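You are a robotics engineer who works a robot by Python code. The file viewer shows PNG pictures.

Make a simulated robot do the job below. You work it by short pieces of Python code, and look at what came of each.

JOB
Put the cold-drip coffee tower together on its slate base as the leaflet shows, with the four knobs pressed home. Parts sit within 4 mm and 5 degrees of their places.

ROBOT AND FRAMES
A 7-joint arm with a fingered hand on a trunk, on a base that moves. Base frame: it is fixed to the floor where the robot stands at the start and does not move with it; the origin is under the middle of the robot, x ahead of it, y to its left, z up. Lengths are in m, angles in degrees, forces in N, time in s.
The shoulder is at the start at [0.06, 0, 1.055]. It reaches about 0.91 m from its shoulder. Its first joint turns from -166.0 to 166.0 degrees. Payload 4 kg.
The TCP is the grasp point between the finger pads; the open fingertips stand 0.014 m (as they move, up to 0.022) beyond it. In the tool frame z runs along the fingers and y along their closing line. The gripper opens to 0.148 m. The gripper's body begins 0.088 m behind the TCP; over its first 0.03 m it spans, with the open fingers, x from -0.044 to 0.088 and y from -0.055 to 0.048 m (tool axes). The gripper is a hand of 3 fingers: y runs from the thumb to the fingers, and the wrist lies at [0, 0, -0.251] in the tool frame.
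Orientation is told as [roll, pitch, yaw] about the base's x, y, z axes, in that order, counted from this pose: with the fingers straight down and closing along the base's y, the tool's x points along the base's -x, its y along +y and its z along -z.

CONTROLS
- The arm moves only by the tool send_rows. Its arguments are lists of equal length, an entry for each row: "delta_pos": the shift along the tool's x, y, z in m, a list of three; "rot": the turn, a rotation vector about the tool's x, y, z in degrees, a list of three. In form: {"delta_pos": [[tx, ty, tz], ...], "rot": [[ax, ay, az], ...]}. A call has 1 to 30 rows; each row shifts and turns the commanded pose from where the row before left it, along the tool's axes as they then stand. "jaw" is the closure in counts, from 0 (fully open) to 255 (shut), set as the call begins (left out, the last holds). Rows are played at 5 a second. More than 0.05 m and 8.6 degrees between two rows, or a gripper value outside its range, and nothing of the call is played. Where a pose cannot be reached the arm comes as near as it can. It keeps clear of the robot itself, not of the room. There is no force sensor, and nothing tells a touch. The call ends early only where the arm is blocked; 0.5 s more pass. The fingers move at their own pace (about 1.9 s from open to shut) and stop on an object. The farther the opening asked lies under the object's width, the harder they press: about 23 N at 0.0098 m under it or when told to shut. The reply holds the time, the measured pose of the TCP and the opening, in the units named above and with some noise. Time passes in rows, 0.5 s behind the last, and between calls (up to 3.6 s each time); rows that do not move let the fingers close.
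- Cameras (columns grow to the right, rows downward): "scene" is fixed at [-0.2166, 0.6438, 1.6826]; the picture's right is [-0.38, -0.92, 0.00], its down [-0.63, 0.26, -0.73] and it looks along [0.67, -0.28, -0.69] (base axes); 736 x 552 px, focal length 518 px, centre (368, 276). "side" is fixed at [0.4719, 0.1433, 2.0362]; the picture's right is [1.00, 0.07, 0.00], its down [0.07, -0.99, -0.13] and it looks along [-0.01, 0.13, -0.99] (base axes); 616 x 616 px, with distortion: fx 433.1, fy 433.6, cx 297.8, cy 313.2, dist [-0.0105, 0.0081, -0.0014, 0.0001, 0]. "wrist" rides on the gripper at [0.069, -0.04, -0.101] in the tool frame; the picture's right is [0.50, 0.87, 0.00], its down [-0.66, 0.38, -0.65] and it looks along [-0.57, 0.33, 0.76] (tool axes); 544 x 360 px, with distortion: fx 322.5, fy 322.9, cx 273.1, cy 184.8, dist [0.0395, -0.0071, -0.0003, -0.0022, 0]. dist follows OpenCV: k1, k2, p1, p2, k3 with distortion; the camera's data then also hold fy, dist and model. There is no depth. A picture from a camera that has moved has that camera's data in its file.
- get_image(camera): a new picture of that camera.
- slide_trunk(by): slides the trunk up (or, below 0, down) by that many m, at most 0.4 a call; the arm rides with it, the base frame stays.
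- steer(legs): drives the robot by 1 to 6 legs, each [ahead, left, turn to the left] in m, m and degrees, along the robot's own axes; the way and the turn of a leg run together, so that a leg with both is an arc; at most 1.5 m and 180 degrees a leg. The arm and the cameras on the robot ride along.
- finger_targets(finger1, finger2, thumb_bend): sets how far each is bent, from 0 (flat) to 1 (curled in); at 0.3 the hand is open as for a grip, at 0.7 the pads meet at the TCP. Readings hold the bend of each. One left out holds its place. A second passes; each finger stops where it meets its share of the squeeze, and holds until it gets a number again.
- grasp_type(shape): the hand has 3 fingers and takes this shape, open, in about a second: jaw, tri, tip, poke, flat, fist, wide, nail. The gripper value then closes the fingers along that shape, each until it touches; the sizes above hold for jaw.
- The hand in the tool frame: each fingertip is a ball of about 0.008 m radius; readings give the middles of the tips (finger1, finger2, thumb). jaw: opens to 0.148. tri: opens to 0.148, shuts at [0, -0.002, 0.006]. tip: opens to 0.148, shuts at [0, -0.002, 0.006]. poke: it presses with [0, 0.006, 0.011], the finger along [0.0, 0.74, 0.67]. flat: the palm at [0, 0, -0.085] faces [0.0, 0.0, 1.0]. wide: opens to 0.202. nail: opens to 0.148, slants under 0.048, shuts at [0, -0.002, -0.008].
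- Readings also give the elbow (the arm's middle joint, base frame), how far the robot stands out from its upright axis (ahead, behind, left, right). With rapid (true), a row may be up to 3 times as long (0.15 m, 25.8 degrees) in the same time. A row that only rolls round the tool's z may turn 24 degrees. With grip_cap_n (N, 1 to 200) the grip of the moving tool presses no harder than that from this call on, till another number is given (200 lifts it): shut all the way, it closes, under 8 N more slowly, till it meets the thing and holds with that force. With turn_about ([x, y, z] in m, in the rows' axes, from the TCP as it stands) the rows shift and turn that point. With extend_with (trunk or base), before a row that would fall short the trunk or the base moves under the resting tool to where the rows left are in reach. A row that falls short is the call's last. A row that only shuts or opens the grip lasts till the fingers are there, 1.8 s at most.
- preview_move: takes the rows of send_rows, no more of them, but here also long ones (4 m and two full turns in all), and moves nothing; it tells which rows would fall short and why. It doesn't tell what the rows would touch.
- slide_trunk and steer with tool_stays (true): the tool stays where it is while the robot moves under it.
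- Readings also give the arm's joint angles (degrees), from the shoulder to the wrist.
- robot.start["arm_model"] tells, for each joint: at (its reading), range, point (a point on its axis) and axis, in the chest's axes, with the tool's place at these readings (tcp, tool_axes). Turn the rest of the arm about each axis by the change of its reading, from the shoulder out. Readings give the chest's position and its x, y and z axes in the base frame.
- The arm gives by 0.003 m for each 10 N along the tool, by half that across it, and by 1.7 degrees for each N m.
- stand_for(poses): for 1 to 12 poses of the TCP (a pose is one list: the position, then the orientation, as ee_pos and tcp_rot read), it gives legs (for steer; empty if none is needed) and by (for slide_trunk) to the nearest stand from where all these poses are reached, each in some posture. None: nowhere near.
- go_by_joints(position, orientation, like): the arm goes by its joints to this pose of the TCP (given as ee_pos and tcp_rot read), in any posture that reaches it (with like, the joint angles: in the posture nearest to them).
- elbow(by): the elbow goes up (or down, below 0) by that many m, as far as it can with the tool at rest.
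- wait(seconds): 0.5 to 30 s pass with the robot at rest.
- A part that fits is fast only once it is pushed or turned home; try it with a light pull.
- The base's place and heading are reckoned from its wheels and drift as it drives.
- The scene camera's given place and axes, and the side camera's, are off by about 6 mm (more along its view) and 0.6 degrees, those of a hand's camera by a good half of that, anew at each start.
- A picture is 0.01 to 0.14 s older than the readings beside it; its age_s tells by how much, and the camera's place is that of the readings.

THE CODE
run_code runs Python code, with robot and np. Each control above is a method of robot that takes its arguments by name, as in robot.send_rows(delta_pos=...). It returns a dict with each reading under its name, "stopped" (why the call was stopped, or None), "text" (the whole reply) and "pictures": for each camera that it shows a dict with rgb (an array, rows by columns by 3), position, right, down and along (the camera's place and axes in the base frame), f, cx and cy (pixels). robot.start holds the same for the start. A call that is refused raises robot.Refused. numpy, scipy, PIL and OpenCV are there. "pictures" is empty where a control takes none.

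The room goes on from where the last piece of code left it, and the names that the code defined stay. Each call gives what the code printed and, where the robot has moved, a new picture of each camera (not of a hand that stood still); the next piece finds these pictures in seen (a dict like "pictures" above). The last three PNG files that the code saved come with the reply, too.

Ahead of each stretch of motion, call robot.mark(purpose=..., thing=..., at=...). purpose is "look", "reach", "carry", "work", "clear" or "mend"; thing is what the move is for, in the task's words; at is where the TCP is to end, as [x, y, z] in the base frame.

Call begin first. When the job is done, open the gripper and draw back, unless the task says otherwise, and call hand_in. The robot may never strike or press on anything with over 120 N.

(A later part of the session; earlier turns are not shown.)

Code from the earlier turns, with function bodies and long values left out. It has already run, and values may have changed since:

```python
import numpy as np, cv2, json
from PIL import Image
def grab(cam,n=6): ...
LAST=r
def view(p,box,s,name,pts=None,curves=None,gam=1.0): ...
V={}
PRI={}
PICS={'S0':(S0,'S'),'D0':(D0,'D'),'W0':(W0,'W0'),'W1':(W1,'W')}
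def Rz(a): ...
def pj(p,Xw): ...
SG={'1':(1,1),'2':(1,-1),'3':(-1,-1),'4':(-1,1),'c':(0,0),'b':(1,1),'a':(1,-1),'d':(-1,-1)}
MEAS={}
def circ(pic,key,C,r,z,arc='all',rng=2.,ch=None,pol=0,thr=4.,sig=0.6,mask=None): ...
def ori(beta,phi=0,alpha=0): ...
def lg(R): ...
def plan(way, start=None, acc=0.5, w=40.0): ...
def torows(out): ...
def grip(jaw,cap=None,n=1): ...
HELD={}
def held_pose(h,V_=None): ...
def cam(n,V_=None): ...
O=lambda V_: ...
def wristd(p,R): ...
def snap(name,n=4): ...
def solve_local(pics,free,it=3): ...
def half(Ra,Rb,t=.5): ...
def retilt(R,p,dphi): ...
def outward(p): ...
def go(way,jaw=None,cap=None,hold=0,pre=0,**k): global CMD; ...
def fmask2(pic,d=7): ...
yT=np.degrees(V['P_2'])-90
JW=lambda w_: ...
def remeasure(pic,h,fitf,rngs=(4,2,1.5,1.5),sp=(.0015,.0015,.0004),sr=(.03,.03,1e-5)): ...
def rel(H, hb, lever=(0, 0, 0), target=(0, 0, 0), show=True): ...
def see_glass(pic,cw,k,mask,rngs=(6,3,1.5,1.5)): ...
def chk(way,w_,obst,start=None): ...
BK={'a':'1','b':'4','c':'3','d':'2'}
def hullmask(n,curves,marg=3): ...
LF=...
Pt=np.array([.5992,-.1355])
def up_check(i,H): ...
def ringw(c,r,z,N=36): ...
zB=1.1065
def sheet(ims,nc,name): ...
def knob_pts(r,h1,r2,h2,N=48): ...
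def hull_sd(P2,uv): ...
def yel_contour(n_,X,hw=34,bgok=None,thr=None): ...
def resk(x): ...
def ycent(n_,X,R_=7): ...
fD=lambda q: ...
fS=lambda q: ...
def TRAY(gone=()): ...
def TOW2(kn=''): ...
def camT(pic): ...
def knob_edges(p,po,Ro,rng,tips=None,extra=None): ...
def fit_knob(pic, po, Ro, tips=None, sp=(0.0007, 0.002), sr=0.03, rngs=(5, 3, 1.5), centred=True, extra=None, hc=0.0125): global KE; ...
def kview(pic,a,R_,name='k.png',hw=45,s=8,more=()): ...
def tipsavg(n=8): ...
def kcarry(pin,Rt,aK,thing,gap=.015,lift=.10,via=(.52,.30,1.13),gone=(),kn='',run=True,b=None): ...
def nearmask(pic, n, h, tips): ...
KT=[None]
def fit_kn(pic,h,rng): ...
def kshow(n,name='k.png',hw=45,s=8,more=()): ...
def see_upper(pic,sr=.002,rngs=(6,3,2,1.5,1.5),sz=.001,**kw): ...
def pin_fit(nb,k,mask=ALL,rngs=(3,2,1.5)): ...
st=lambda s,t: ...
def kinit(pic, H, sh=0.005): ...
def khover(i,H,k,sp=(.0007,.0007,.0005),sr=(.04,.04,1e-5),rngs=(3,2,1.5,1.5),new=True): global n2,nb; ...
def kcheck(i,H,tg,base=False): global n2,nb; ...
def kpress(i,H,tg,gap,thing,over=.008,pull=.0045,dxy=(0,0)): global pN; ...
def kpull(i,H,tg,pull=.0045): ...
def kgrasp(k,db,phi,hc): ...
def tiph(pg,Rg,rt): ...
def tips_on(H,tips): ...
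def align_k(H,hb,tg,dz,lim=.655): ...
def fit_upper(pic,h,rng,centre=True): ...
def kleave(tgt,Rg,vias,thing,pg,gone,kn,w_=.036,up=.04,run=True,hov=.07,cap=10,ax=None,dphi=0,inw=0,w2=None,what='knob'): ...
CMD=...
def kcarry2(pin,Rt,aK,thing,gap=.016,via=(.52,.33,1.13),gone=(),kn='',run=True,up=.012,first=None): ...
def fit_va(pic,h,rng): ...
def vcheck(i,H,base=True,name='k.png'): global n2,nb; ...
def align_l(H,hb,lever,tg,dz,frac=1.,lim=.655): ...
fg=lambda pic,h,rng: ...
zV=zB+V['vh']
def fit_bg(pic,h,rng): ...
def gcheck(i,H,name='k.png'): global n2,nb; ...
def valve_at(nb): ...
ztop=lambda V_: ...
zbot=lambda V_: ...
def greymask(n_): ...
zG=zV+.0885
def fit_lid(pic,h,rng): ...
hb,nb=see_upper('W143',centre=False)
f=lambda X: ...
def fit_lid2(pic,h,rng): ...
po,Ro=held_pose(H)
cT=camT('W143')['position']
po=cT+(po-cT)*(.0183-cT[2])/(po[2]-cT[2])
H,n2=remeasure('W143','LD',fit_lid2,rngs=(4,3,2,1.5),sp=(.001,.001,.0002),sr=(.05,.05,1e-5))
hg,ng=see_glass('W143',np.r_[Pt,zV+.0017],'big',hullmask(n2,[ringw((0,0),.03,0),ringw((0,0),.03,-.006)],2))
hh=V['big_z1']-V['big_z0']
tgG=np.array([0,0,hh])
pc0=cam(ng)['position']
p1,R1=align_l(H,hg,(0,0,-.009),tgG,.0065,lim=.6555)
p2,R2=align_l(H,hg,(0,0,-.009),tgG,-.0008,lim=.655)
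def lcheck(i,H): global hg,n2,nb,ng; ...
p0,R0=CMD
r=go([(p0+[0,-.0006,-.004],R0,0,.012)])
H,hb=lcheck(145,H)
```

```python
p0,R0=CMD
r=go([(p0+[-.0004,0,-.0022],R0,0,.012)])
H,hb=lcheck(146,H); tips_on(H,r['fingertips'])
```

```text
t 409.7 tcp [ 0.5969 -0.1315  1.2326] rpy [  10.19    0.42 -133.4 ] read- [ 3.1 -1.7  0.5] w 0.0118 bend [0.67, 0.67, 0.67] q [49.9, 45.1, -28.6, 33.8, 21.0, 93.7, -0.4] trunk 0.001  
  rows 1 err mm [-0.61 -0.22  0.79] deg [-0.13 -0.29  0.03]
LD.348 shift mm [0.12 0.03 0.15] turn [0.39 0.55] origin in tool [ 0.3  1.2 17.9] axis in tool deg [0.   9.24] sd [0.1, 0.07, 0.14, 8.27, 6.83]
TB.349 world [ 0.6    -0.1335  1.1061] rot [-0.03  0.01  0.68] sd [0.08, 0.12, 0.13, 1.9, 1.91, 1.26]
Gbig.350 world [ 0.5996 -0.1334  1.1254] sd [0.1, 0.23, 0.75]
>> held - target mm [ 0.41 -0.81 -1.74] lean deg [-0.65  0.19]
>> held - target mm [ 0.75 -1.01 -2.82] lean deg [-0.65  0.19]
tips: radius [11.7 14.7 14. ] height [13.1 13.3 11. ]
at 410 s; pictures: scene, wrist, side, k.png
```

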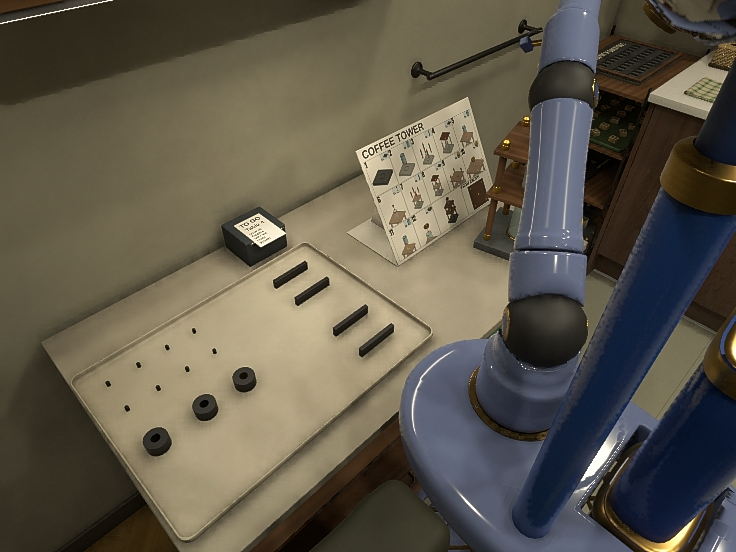

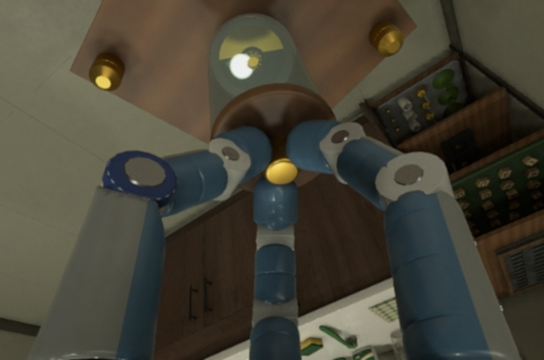

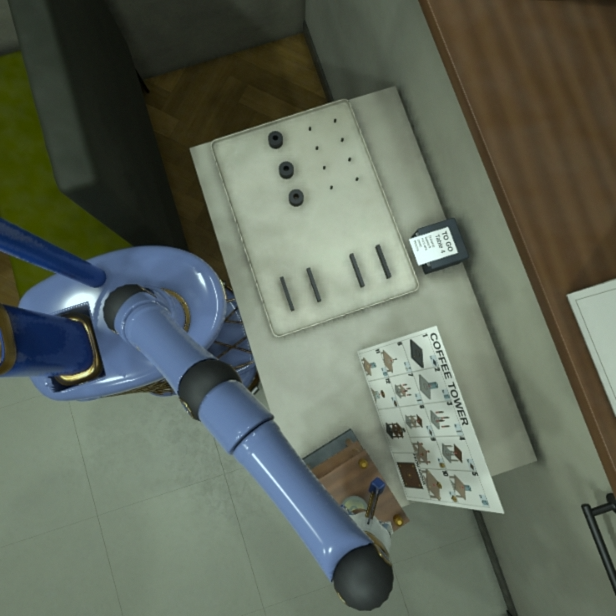

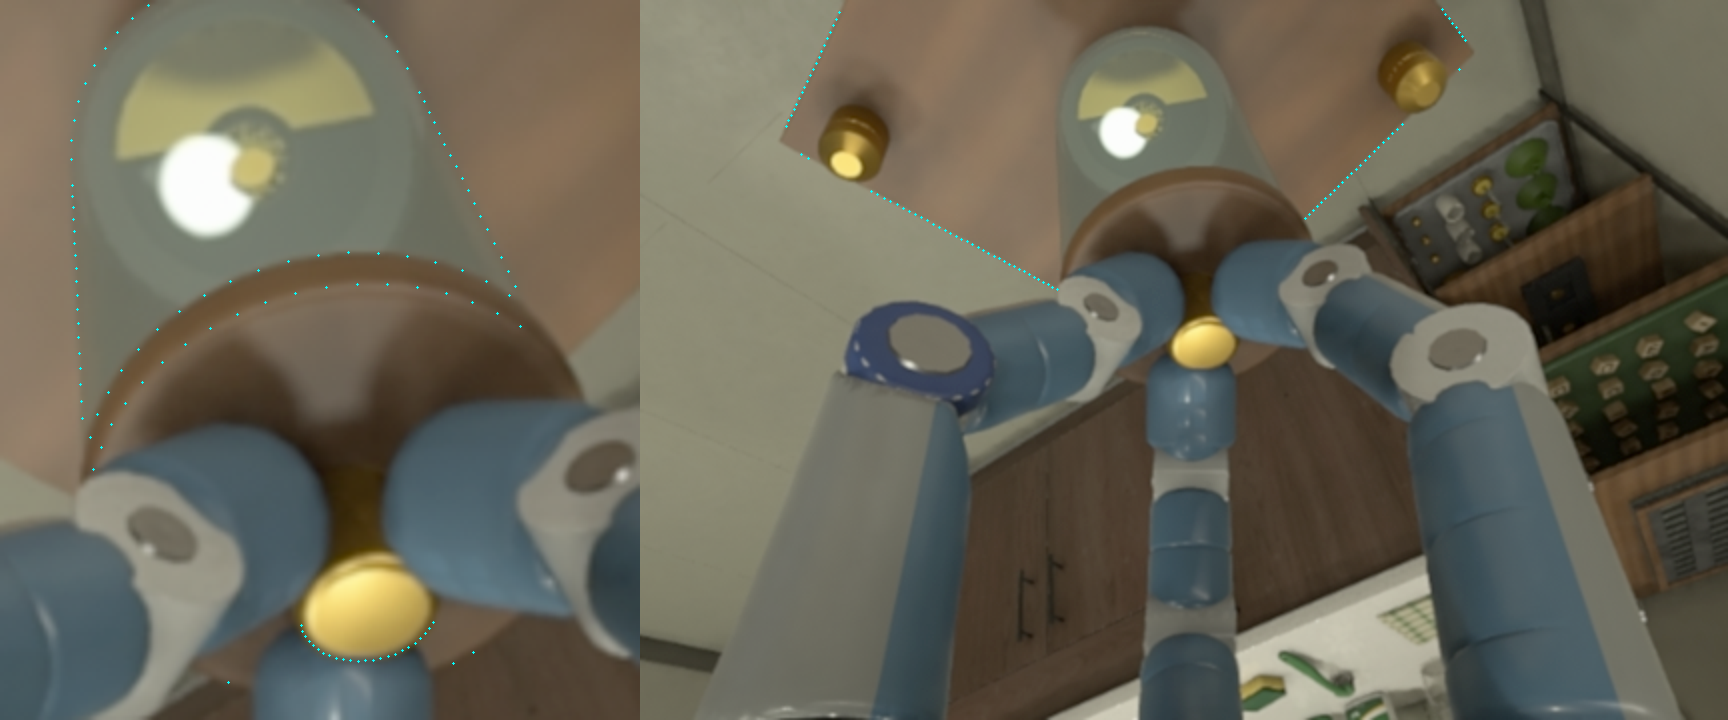

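```python
p0,R0=CMD; R1=retilt(R0,p0,4.5); pU=p0+[0,0,.034]-outward(p0)*.001
pF=np.array([.52,.17,1.18]); aF=np.degrees(np.arctan2(*(Pt-pF[:2])[::-1])); RF=ori(aF+180,30,aF)
way=[([.545,.03,1.28],half(R1,RF,.45),.1,.22),(pF,RF,0,.2)]
ob={**TOW2('abcd'),**LF,'lidT':(Pt,.03,1.217),'lidkT':(Pt,.008,1.233)}; print(wristd(pU,R1),np.degrees(np.linalg.norm(lg(R1.T@RF))))
for w_ in (.028,.06,.1,.15,.21): cl=chk(way,w_,ob,start=(pU,R1)); assert min(cl.values())>8
assert max(wristd(*o) for o in plan(way,(pU,R1)))<.657
dp,dr=torows(plan([(pU,R1,0,.1)]+way,CMD)); print(len(dp),robot.preview_move(delta_pos=dp,rot=dr)['text'][:300])
robot.mark(purpose='clear',thing='lid',at=pF.round(4).tolist())
r=grip(JW(.027),10); r=go([(pU,R1,0,.1)])
r=go(way,jaw=0)
snap('W147',16); PICS['D147']=(grab('side',24),'D'); PICS['S147']=(grab('scene',32),'S')
view(cam('W147'),(120,0,420,360),3.6,'o.png',gam=.75)
Image.fromarray(np.hstack([view(cam('S147'),(465,75,600,280),6,None,gam=.8),view(cam('D147'),(285,400,420,605),6,None,gam=.8)])).save('m.png')
```

```text
0.6500380492470741 36.0186126357115
max reach 0.65 rows 11 [('lidkT', 19.5), ('lidT', 29.6), ('pinb', 129.3), ('pinc', 133.2), ('board', 140.1)]
max reach 0.65 rows 11 [('lidT', 27.2), ('lidkT', 28.4), ('pinc', 125.6), ('pinb', 127.3), ('pind', 136.0)]
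max reach 0.65 rows 11 [('lidT', 33.4), ('lidkT', 36.9), ('pinc', 117.6), ('pinb', 125.5), ('board', 131.1)]
max reach 0.65 rows 11 [('lidkT', 48.7), ('lidT', 50.5), ('pinc', 110.9), ('pinb', 124.1), ('board', 124.9)]
max reach 0.65 rows 11 [('lidT', 56.3), ('lidkT', 58.3), ('pinc', 108.6), ('board', 117.5), ('pinb', 127.3)]
12 every row is in reach
fingertips at the last pose, as now bent (base frame): [[0.532, 0.175, 1.172], [0.525, 0.154, 1.183], [0.511, 0.169, 1.173]]
t 411.0 tcp [ 0.5964 -0.132   1.2333] rpy [   9.65    0.31 -133.41] read- [0.4 1.2 0.2] w 0.0291 bend [0.62, 0.63, 0.61] q [50.3, 45.8, -28.6, 32.2, 21.1, 95.1, -0.1] trunk 0.001  
  tips [[0.0193, 0.0112, 0.0071], [-0.018, 0.0107, 0.0059], [0.0003, -0.0223, 0.0045]]
t 412.3 tcp [ 0.5954 -0.1316  1.2659] rpy [  14.23    0.94 -133.28] read- [ 1.9 -1.4  1.3] w 0.026 bend [0.62, 0.63, 0.63] q [49.4, 41.7, -28.9, 34.3, 20.7, 92.5, -0.3] trunk 0.001  
  rows 3 err mm [-1.25 -0.95  0.08] deg [ 0.2  -0.01  0.1 ]
t 415.0 tcp [0.5192 0.169  1.1806] rpy [  16.13  -25.48 -109.22] read- [ 2.4  0.3 -1.1] w 0.2003 bend [0.05, 0.05, 0.0] q [-5.8, 5.4, -21.0, 107.1, -30.4, 66.7, 34.4] trunk 0.001  
  rows 11 err mm [-0.76 -1.01  0.58] deg [ 0.16 -0.08 -0.05]
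o.png origin 120 0 scale 3.6
at 415 s; pictures: scene, wrist, side, o.png, m.png
```

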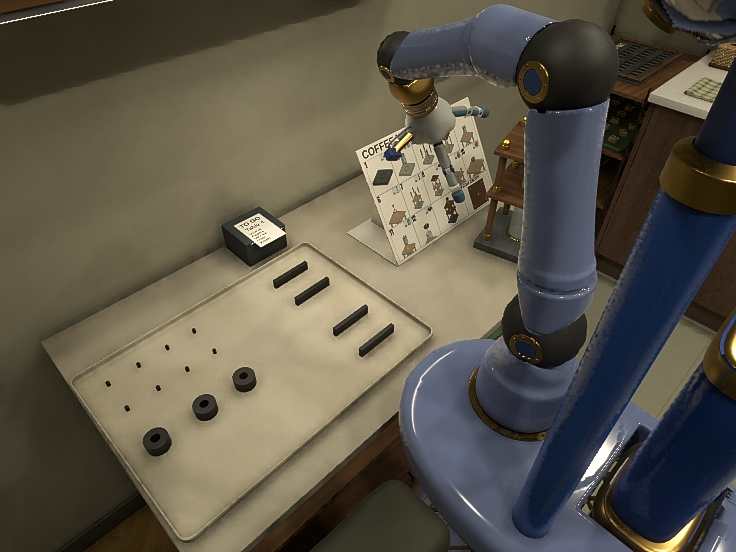

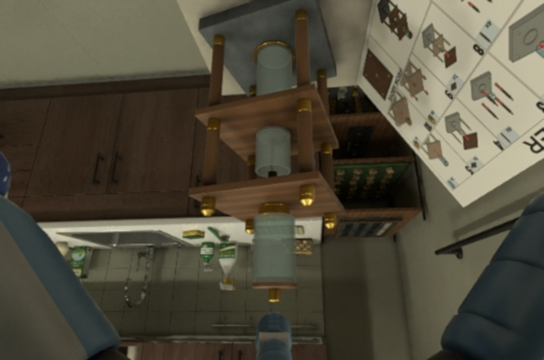

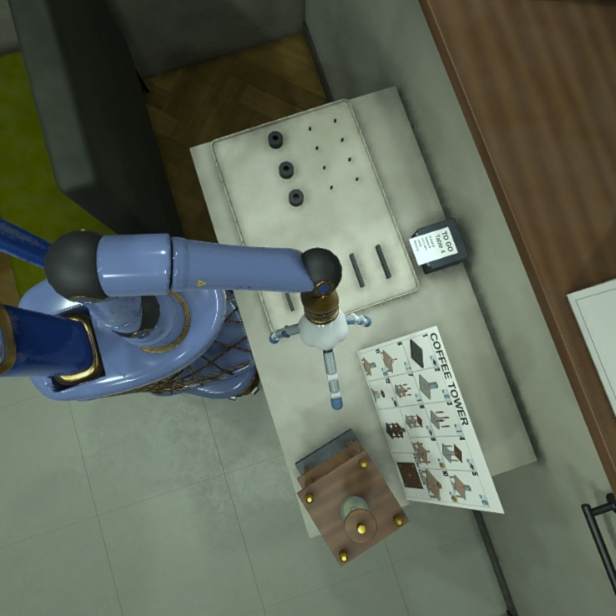

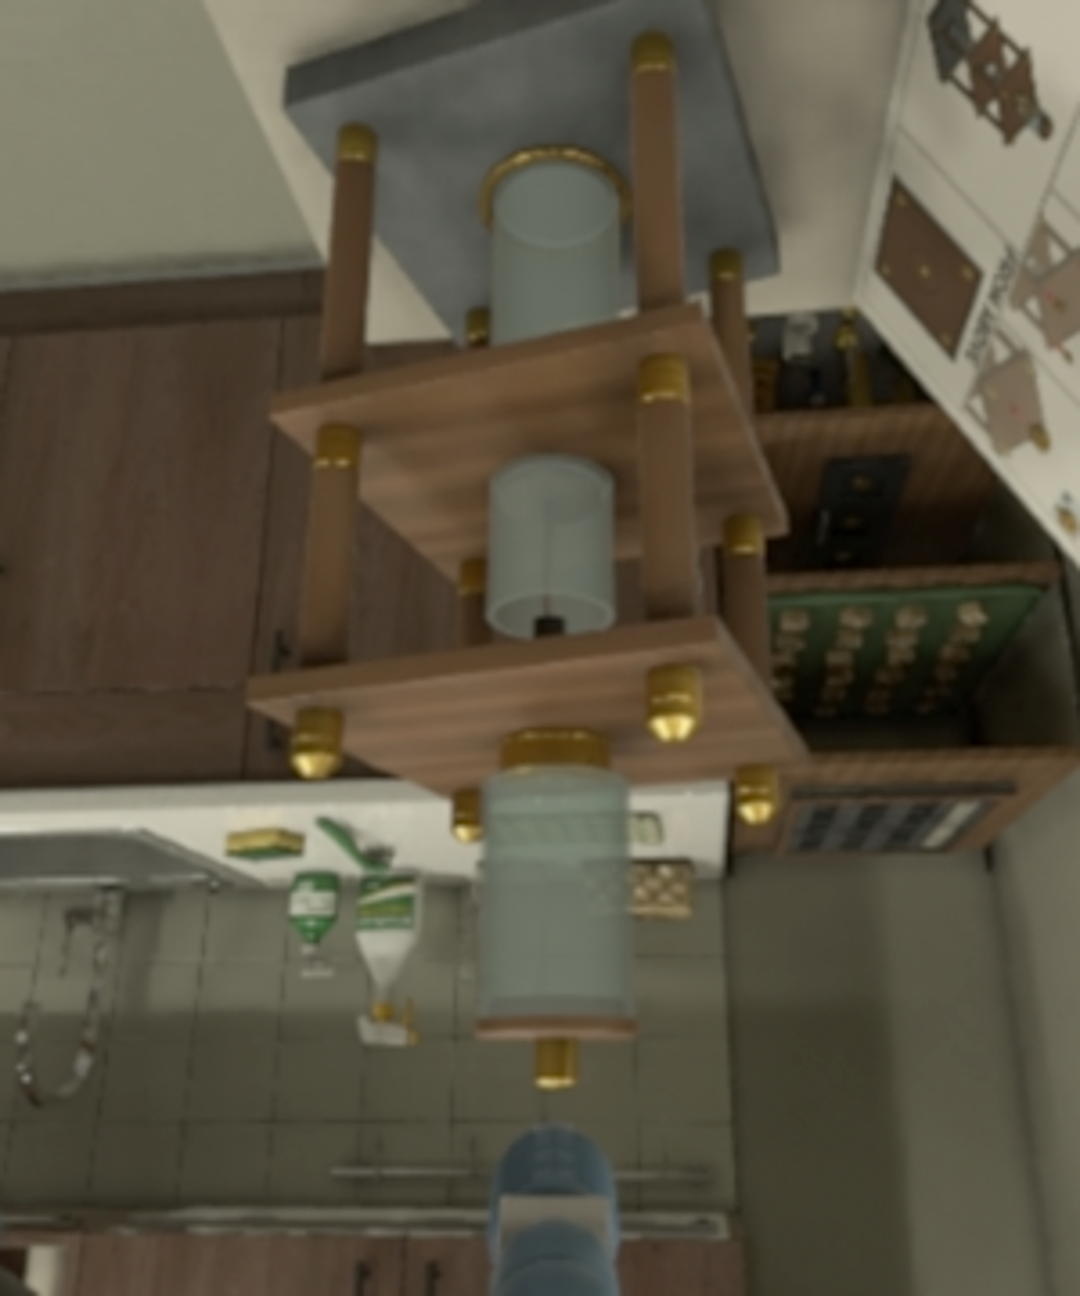

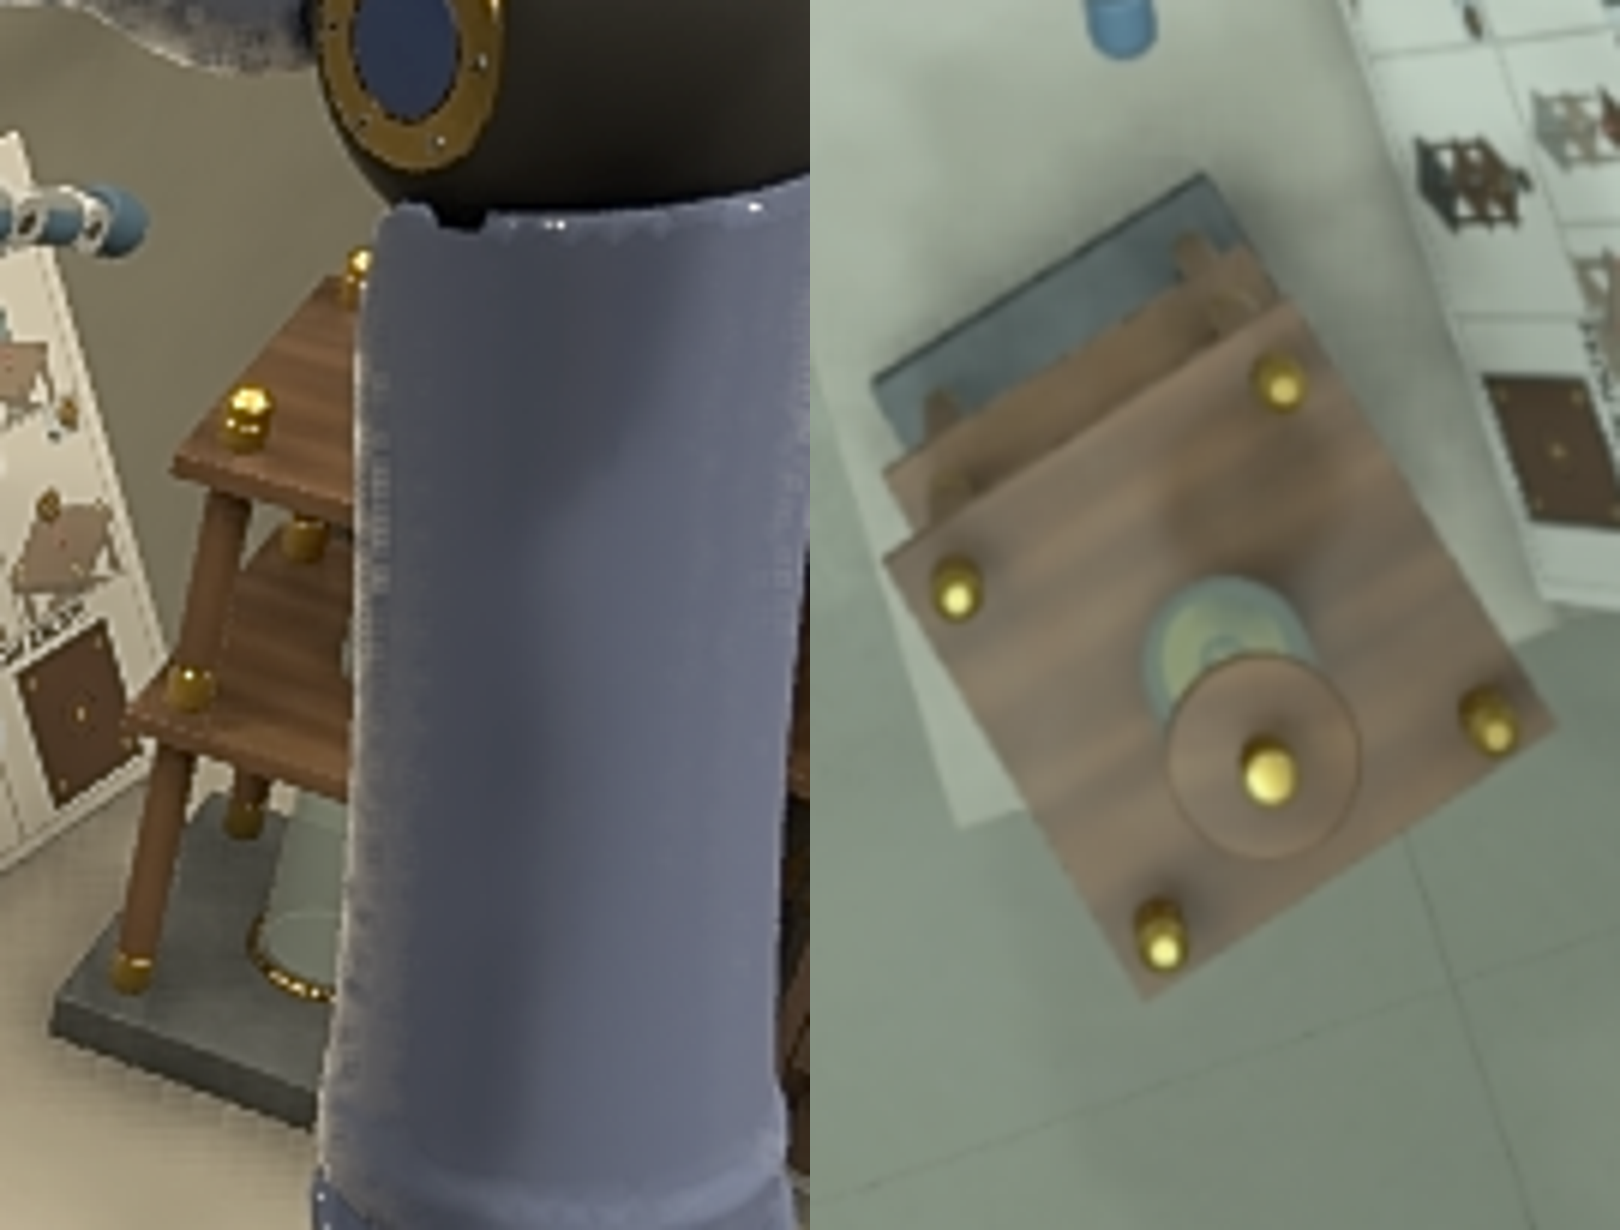

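```python
Pc_=np.array([V['P_0'],V['P_1']]); RT=Rz(yT)[:2,:2]
def sq(hs,z,N=14,c=None):
    c=Pc_ if c is None else c; K=np.array([[1,1],[1,-1],[-1,-1],[-1,1],[1,1]])*hs; t=np.linspace(0,1,N,endpoint=False)[:,None]
    X=np.vstack([K[i]*(1-t)+K[i+1]*t for i in range(4)])@RT.T+c; return np.c_[X,np.full(len(X),z)]
PI={k:Pc_+RT@(np.array(SG[BK[k]])*V['hs']) for k in 'abcd'}; zA_=.9906
def ideal():
    cs=[sq(V['ss'],V['zs']),sq(V['bs'],zA_),sq(V['bs'],zB),ringw(Pc_,V['ring_o'],V['zs']+.002,24),ringw(Pc_,V['car_r'],V['zs'],20),ringw(Pc_,V['sm_r'],zA_+.002,20),ringw(Pc_,V['sm_r'],zA_+.063,20),ringw(Pc_,V['vr'],zB,16),ringw(Pc_,V['big_r'],zB+.0175,20),ringw(Pc_,V['lid_r'],zB+.1035+.006,16),ringw(Pc_,V['lk_r'],zB+.1035+.022,8),ringw(Pc_,V['fk_r'],zA_+.067,8)]
    for k in 'abcd': cs+=[ringw(PI[k],V['pr'],V['zs'],10),ringw(PI[k],V['pr'],zA_,10),ringw(PI[k],V['kr'],zB,10),ringw(PI[k],V['kr2'],zB+V['kh2'],6)]
    return cs
im=view(cam('W147'),(180,0,360,315),5.5,None,None,ideal(),.7)[::-1,::-1]; Image.fromarray(np.ascontiguousarray(im[:900])).save('a.png'); Image.fromarray(np.ascontiguousarray(im[800:])).save('b.png')
print(np.linalg.norm(cam('W147')['position'][:2]-Pc_)/322*1000/5.5,'mm per shown px')
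a_=view(cam('S139'),(485,85,600,230),7,None,None,ideal(),.8); b_=view(cam('D147'),(290,425,415,570),7,None,None,ideal(),.8); Image.fromarray(np.hstack([a_,b_])).save('c.png')
```

```text
0.24857043196115133 mm per shown px
at 415 s; pictures: a.png, b.png, c.png
```

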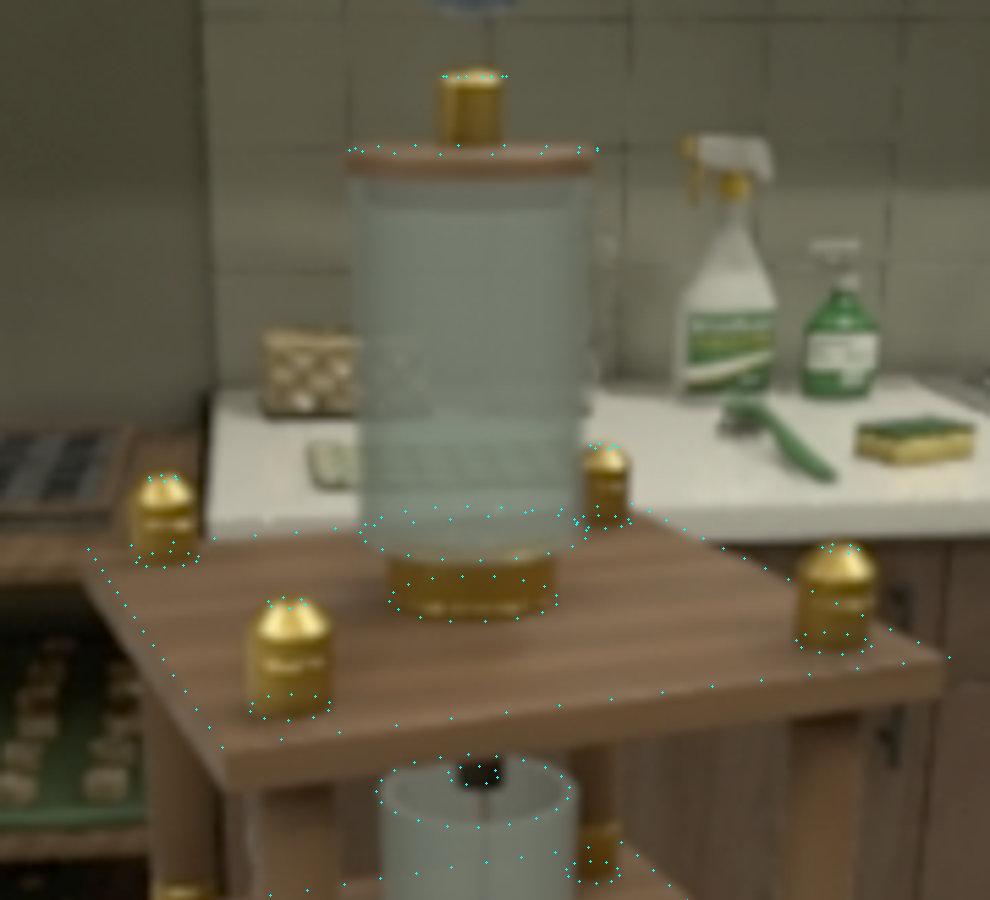

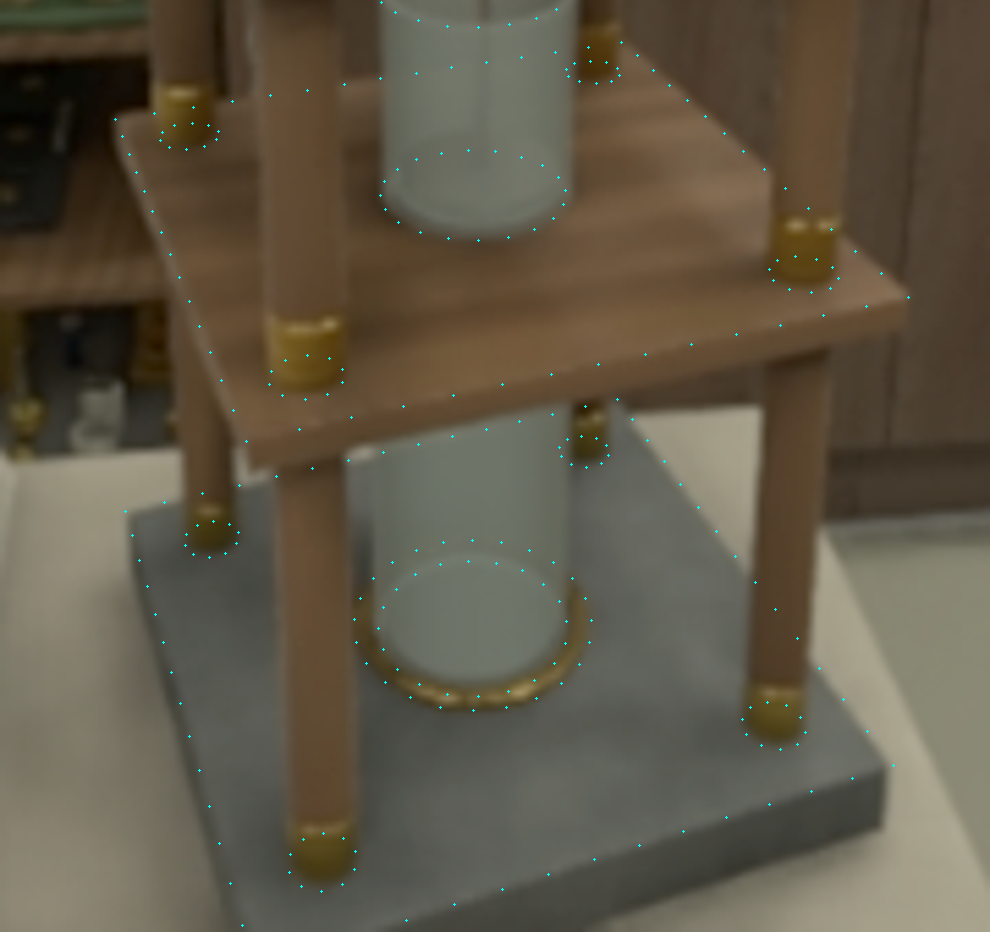

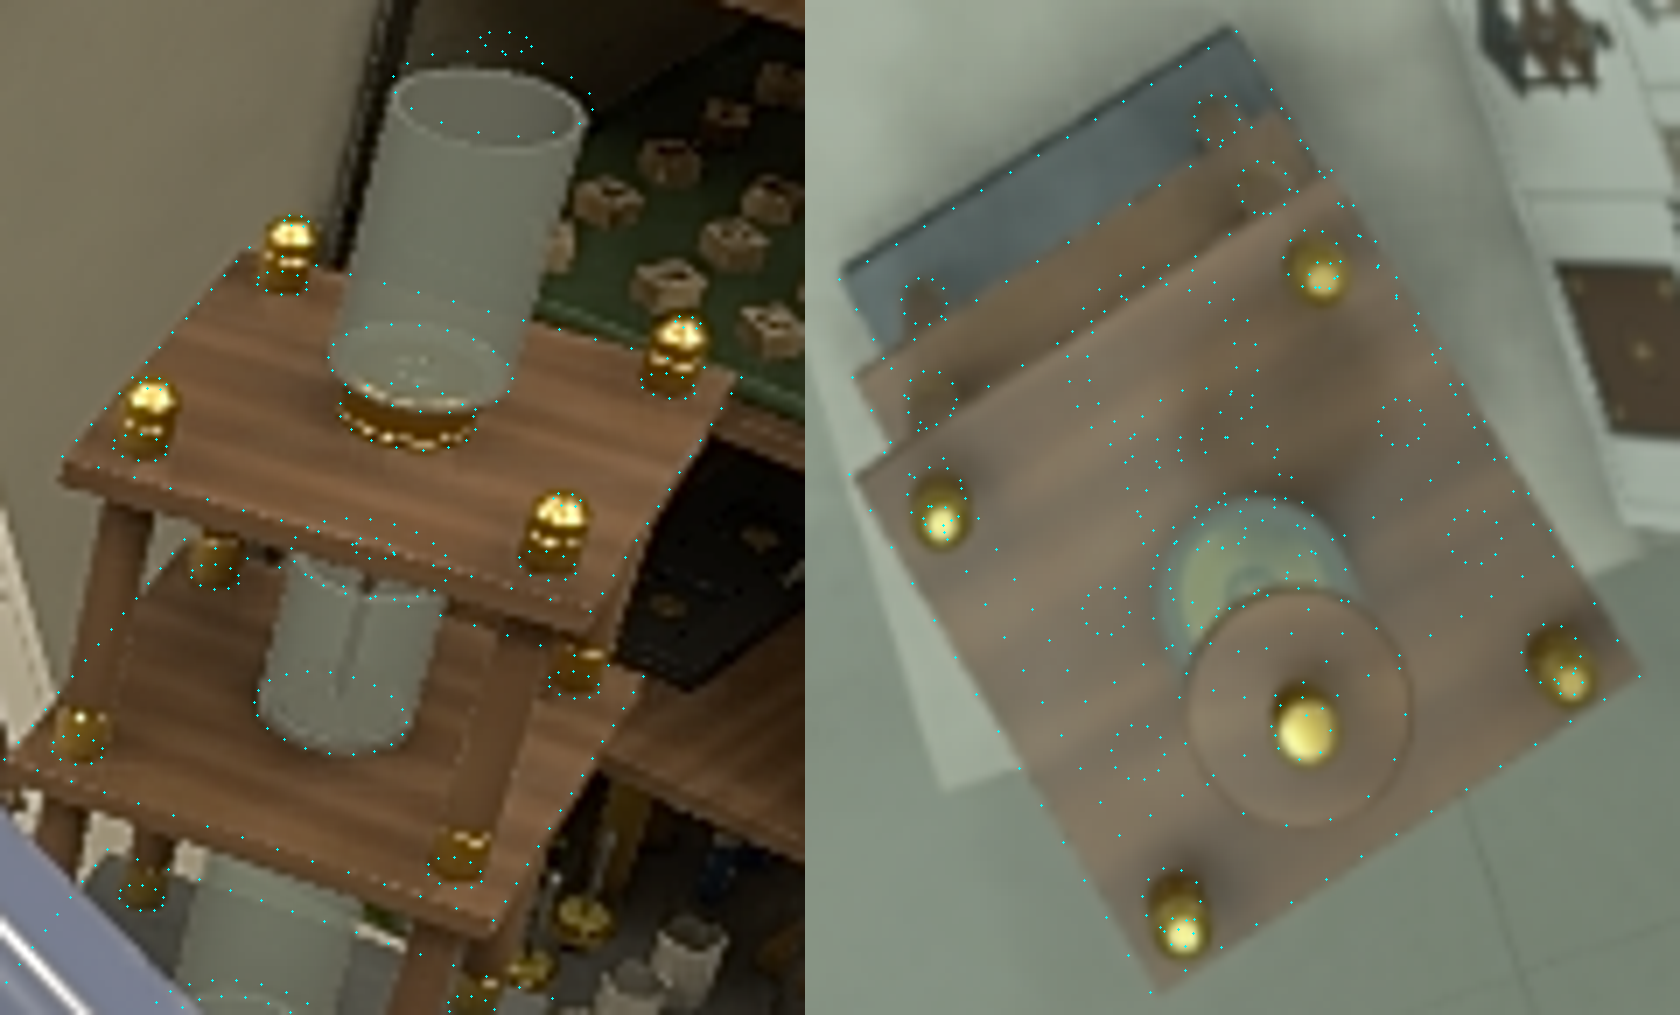

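```python
def pair(a,b,box,s):
    A,B=[view(cam(n_),box,s,None,gam=.85).astype(float).mean(2) for n_ in (a,b)]; B*=np.median(A)/np.median(B); return np.clip(np.stack([A,B,B],2),0,255).astype(np.uint8)
Image.fromarray(pair('D0','D147',(150,60,560,590),2.2)).save('a.png')
Image.fromarray(np.hstack([pair('S101','S134',(480,110,600,275),6),pair('S101','S147',(470,110,525,275),6)])).save('b.png')
print(LAST['width'],LAST['ee_pos'])
```

```text
0.2003 [0.5216, 0.1693, 1.1795]
at 415 s; pictures: a.png, b.png
```

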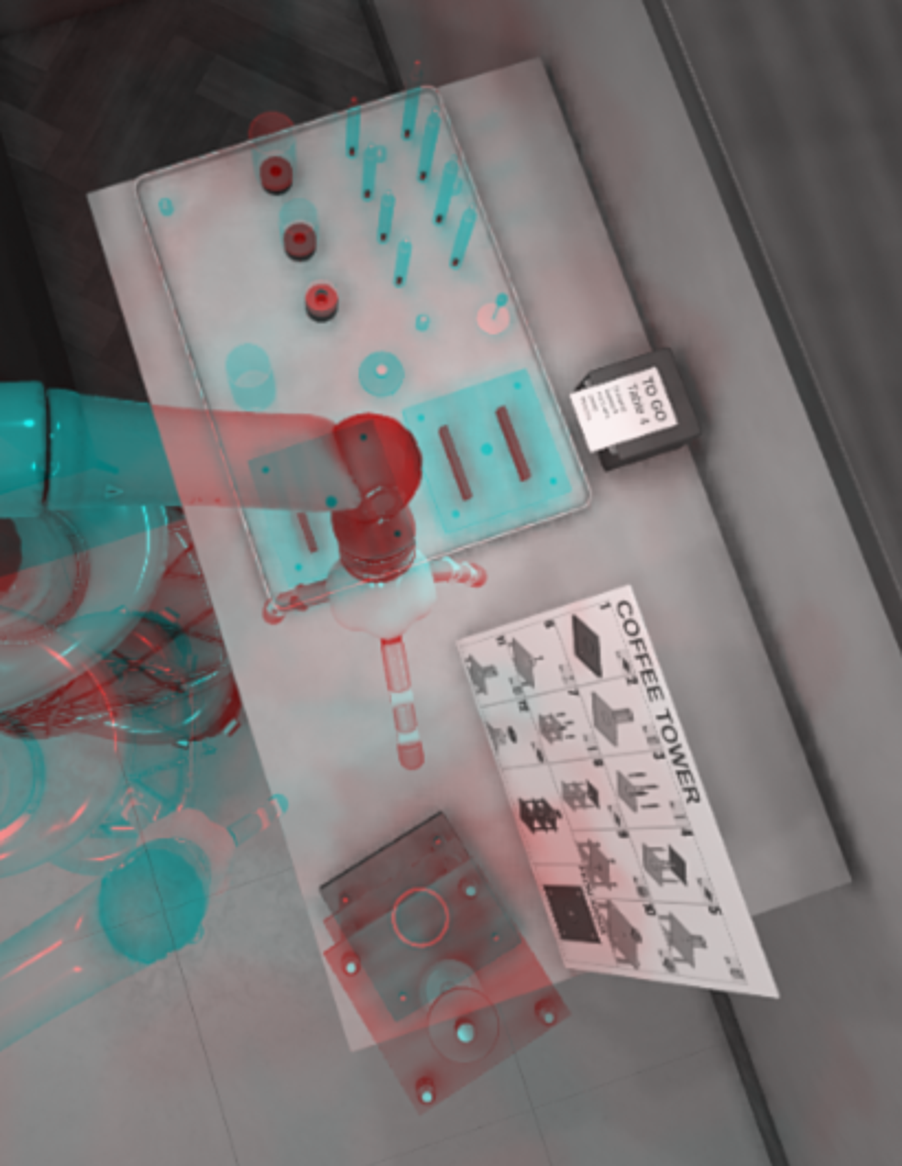

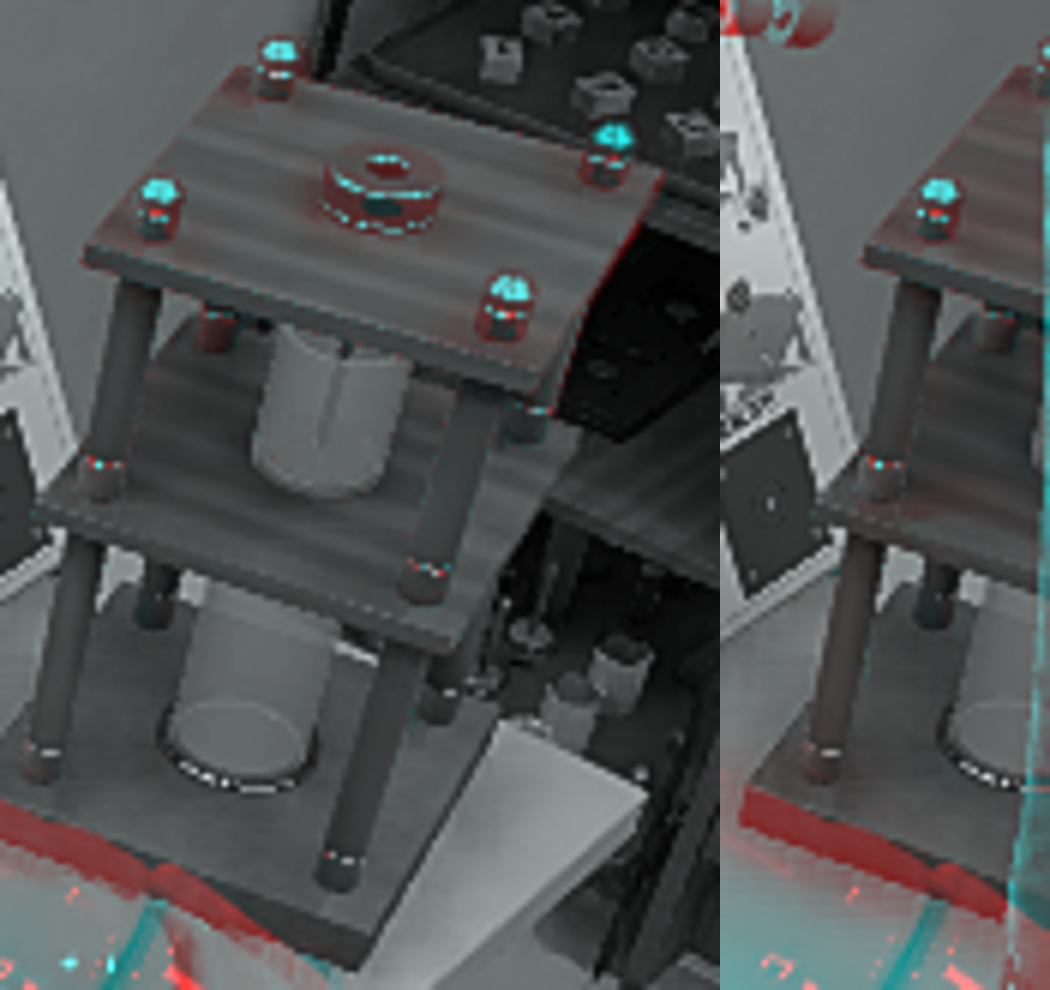

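Request:
hand_in()

```text
Handed in.
```

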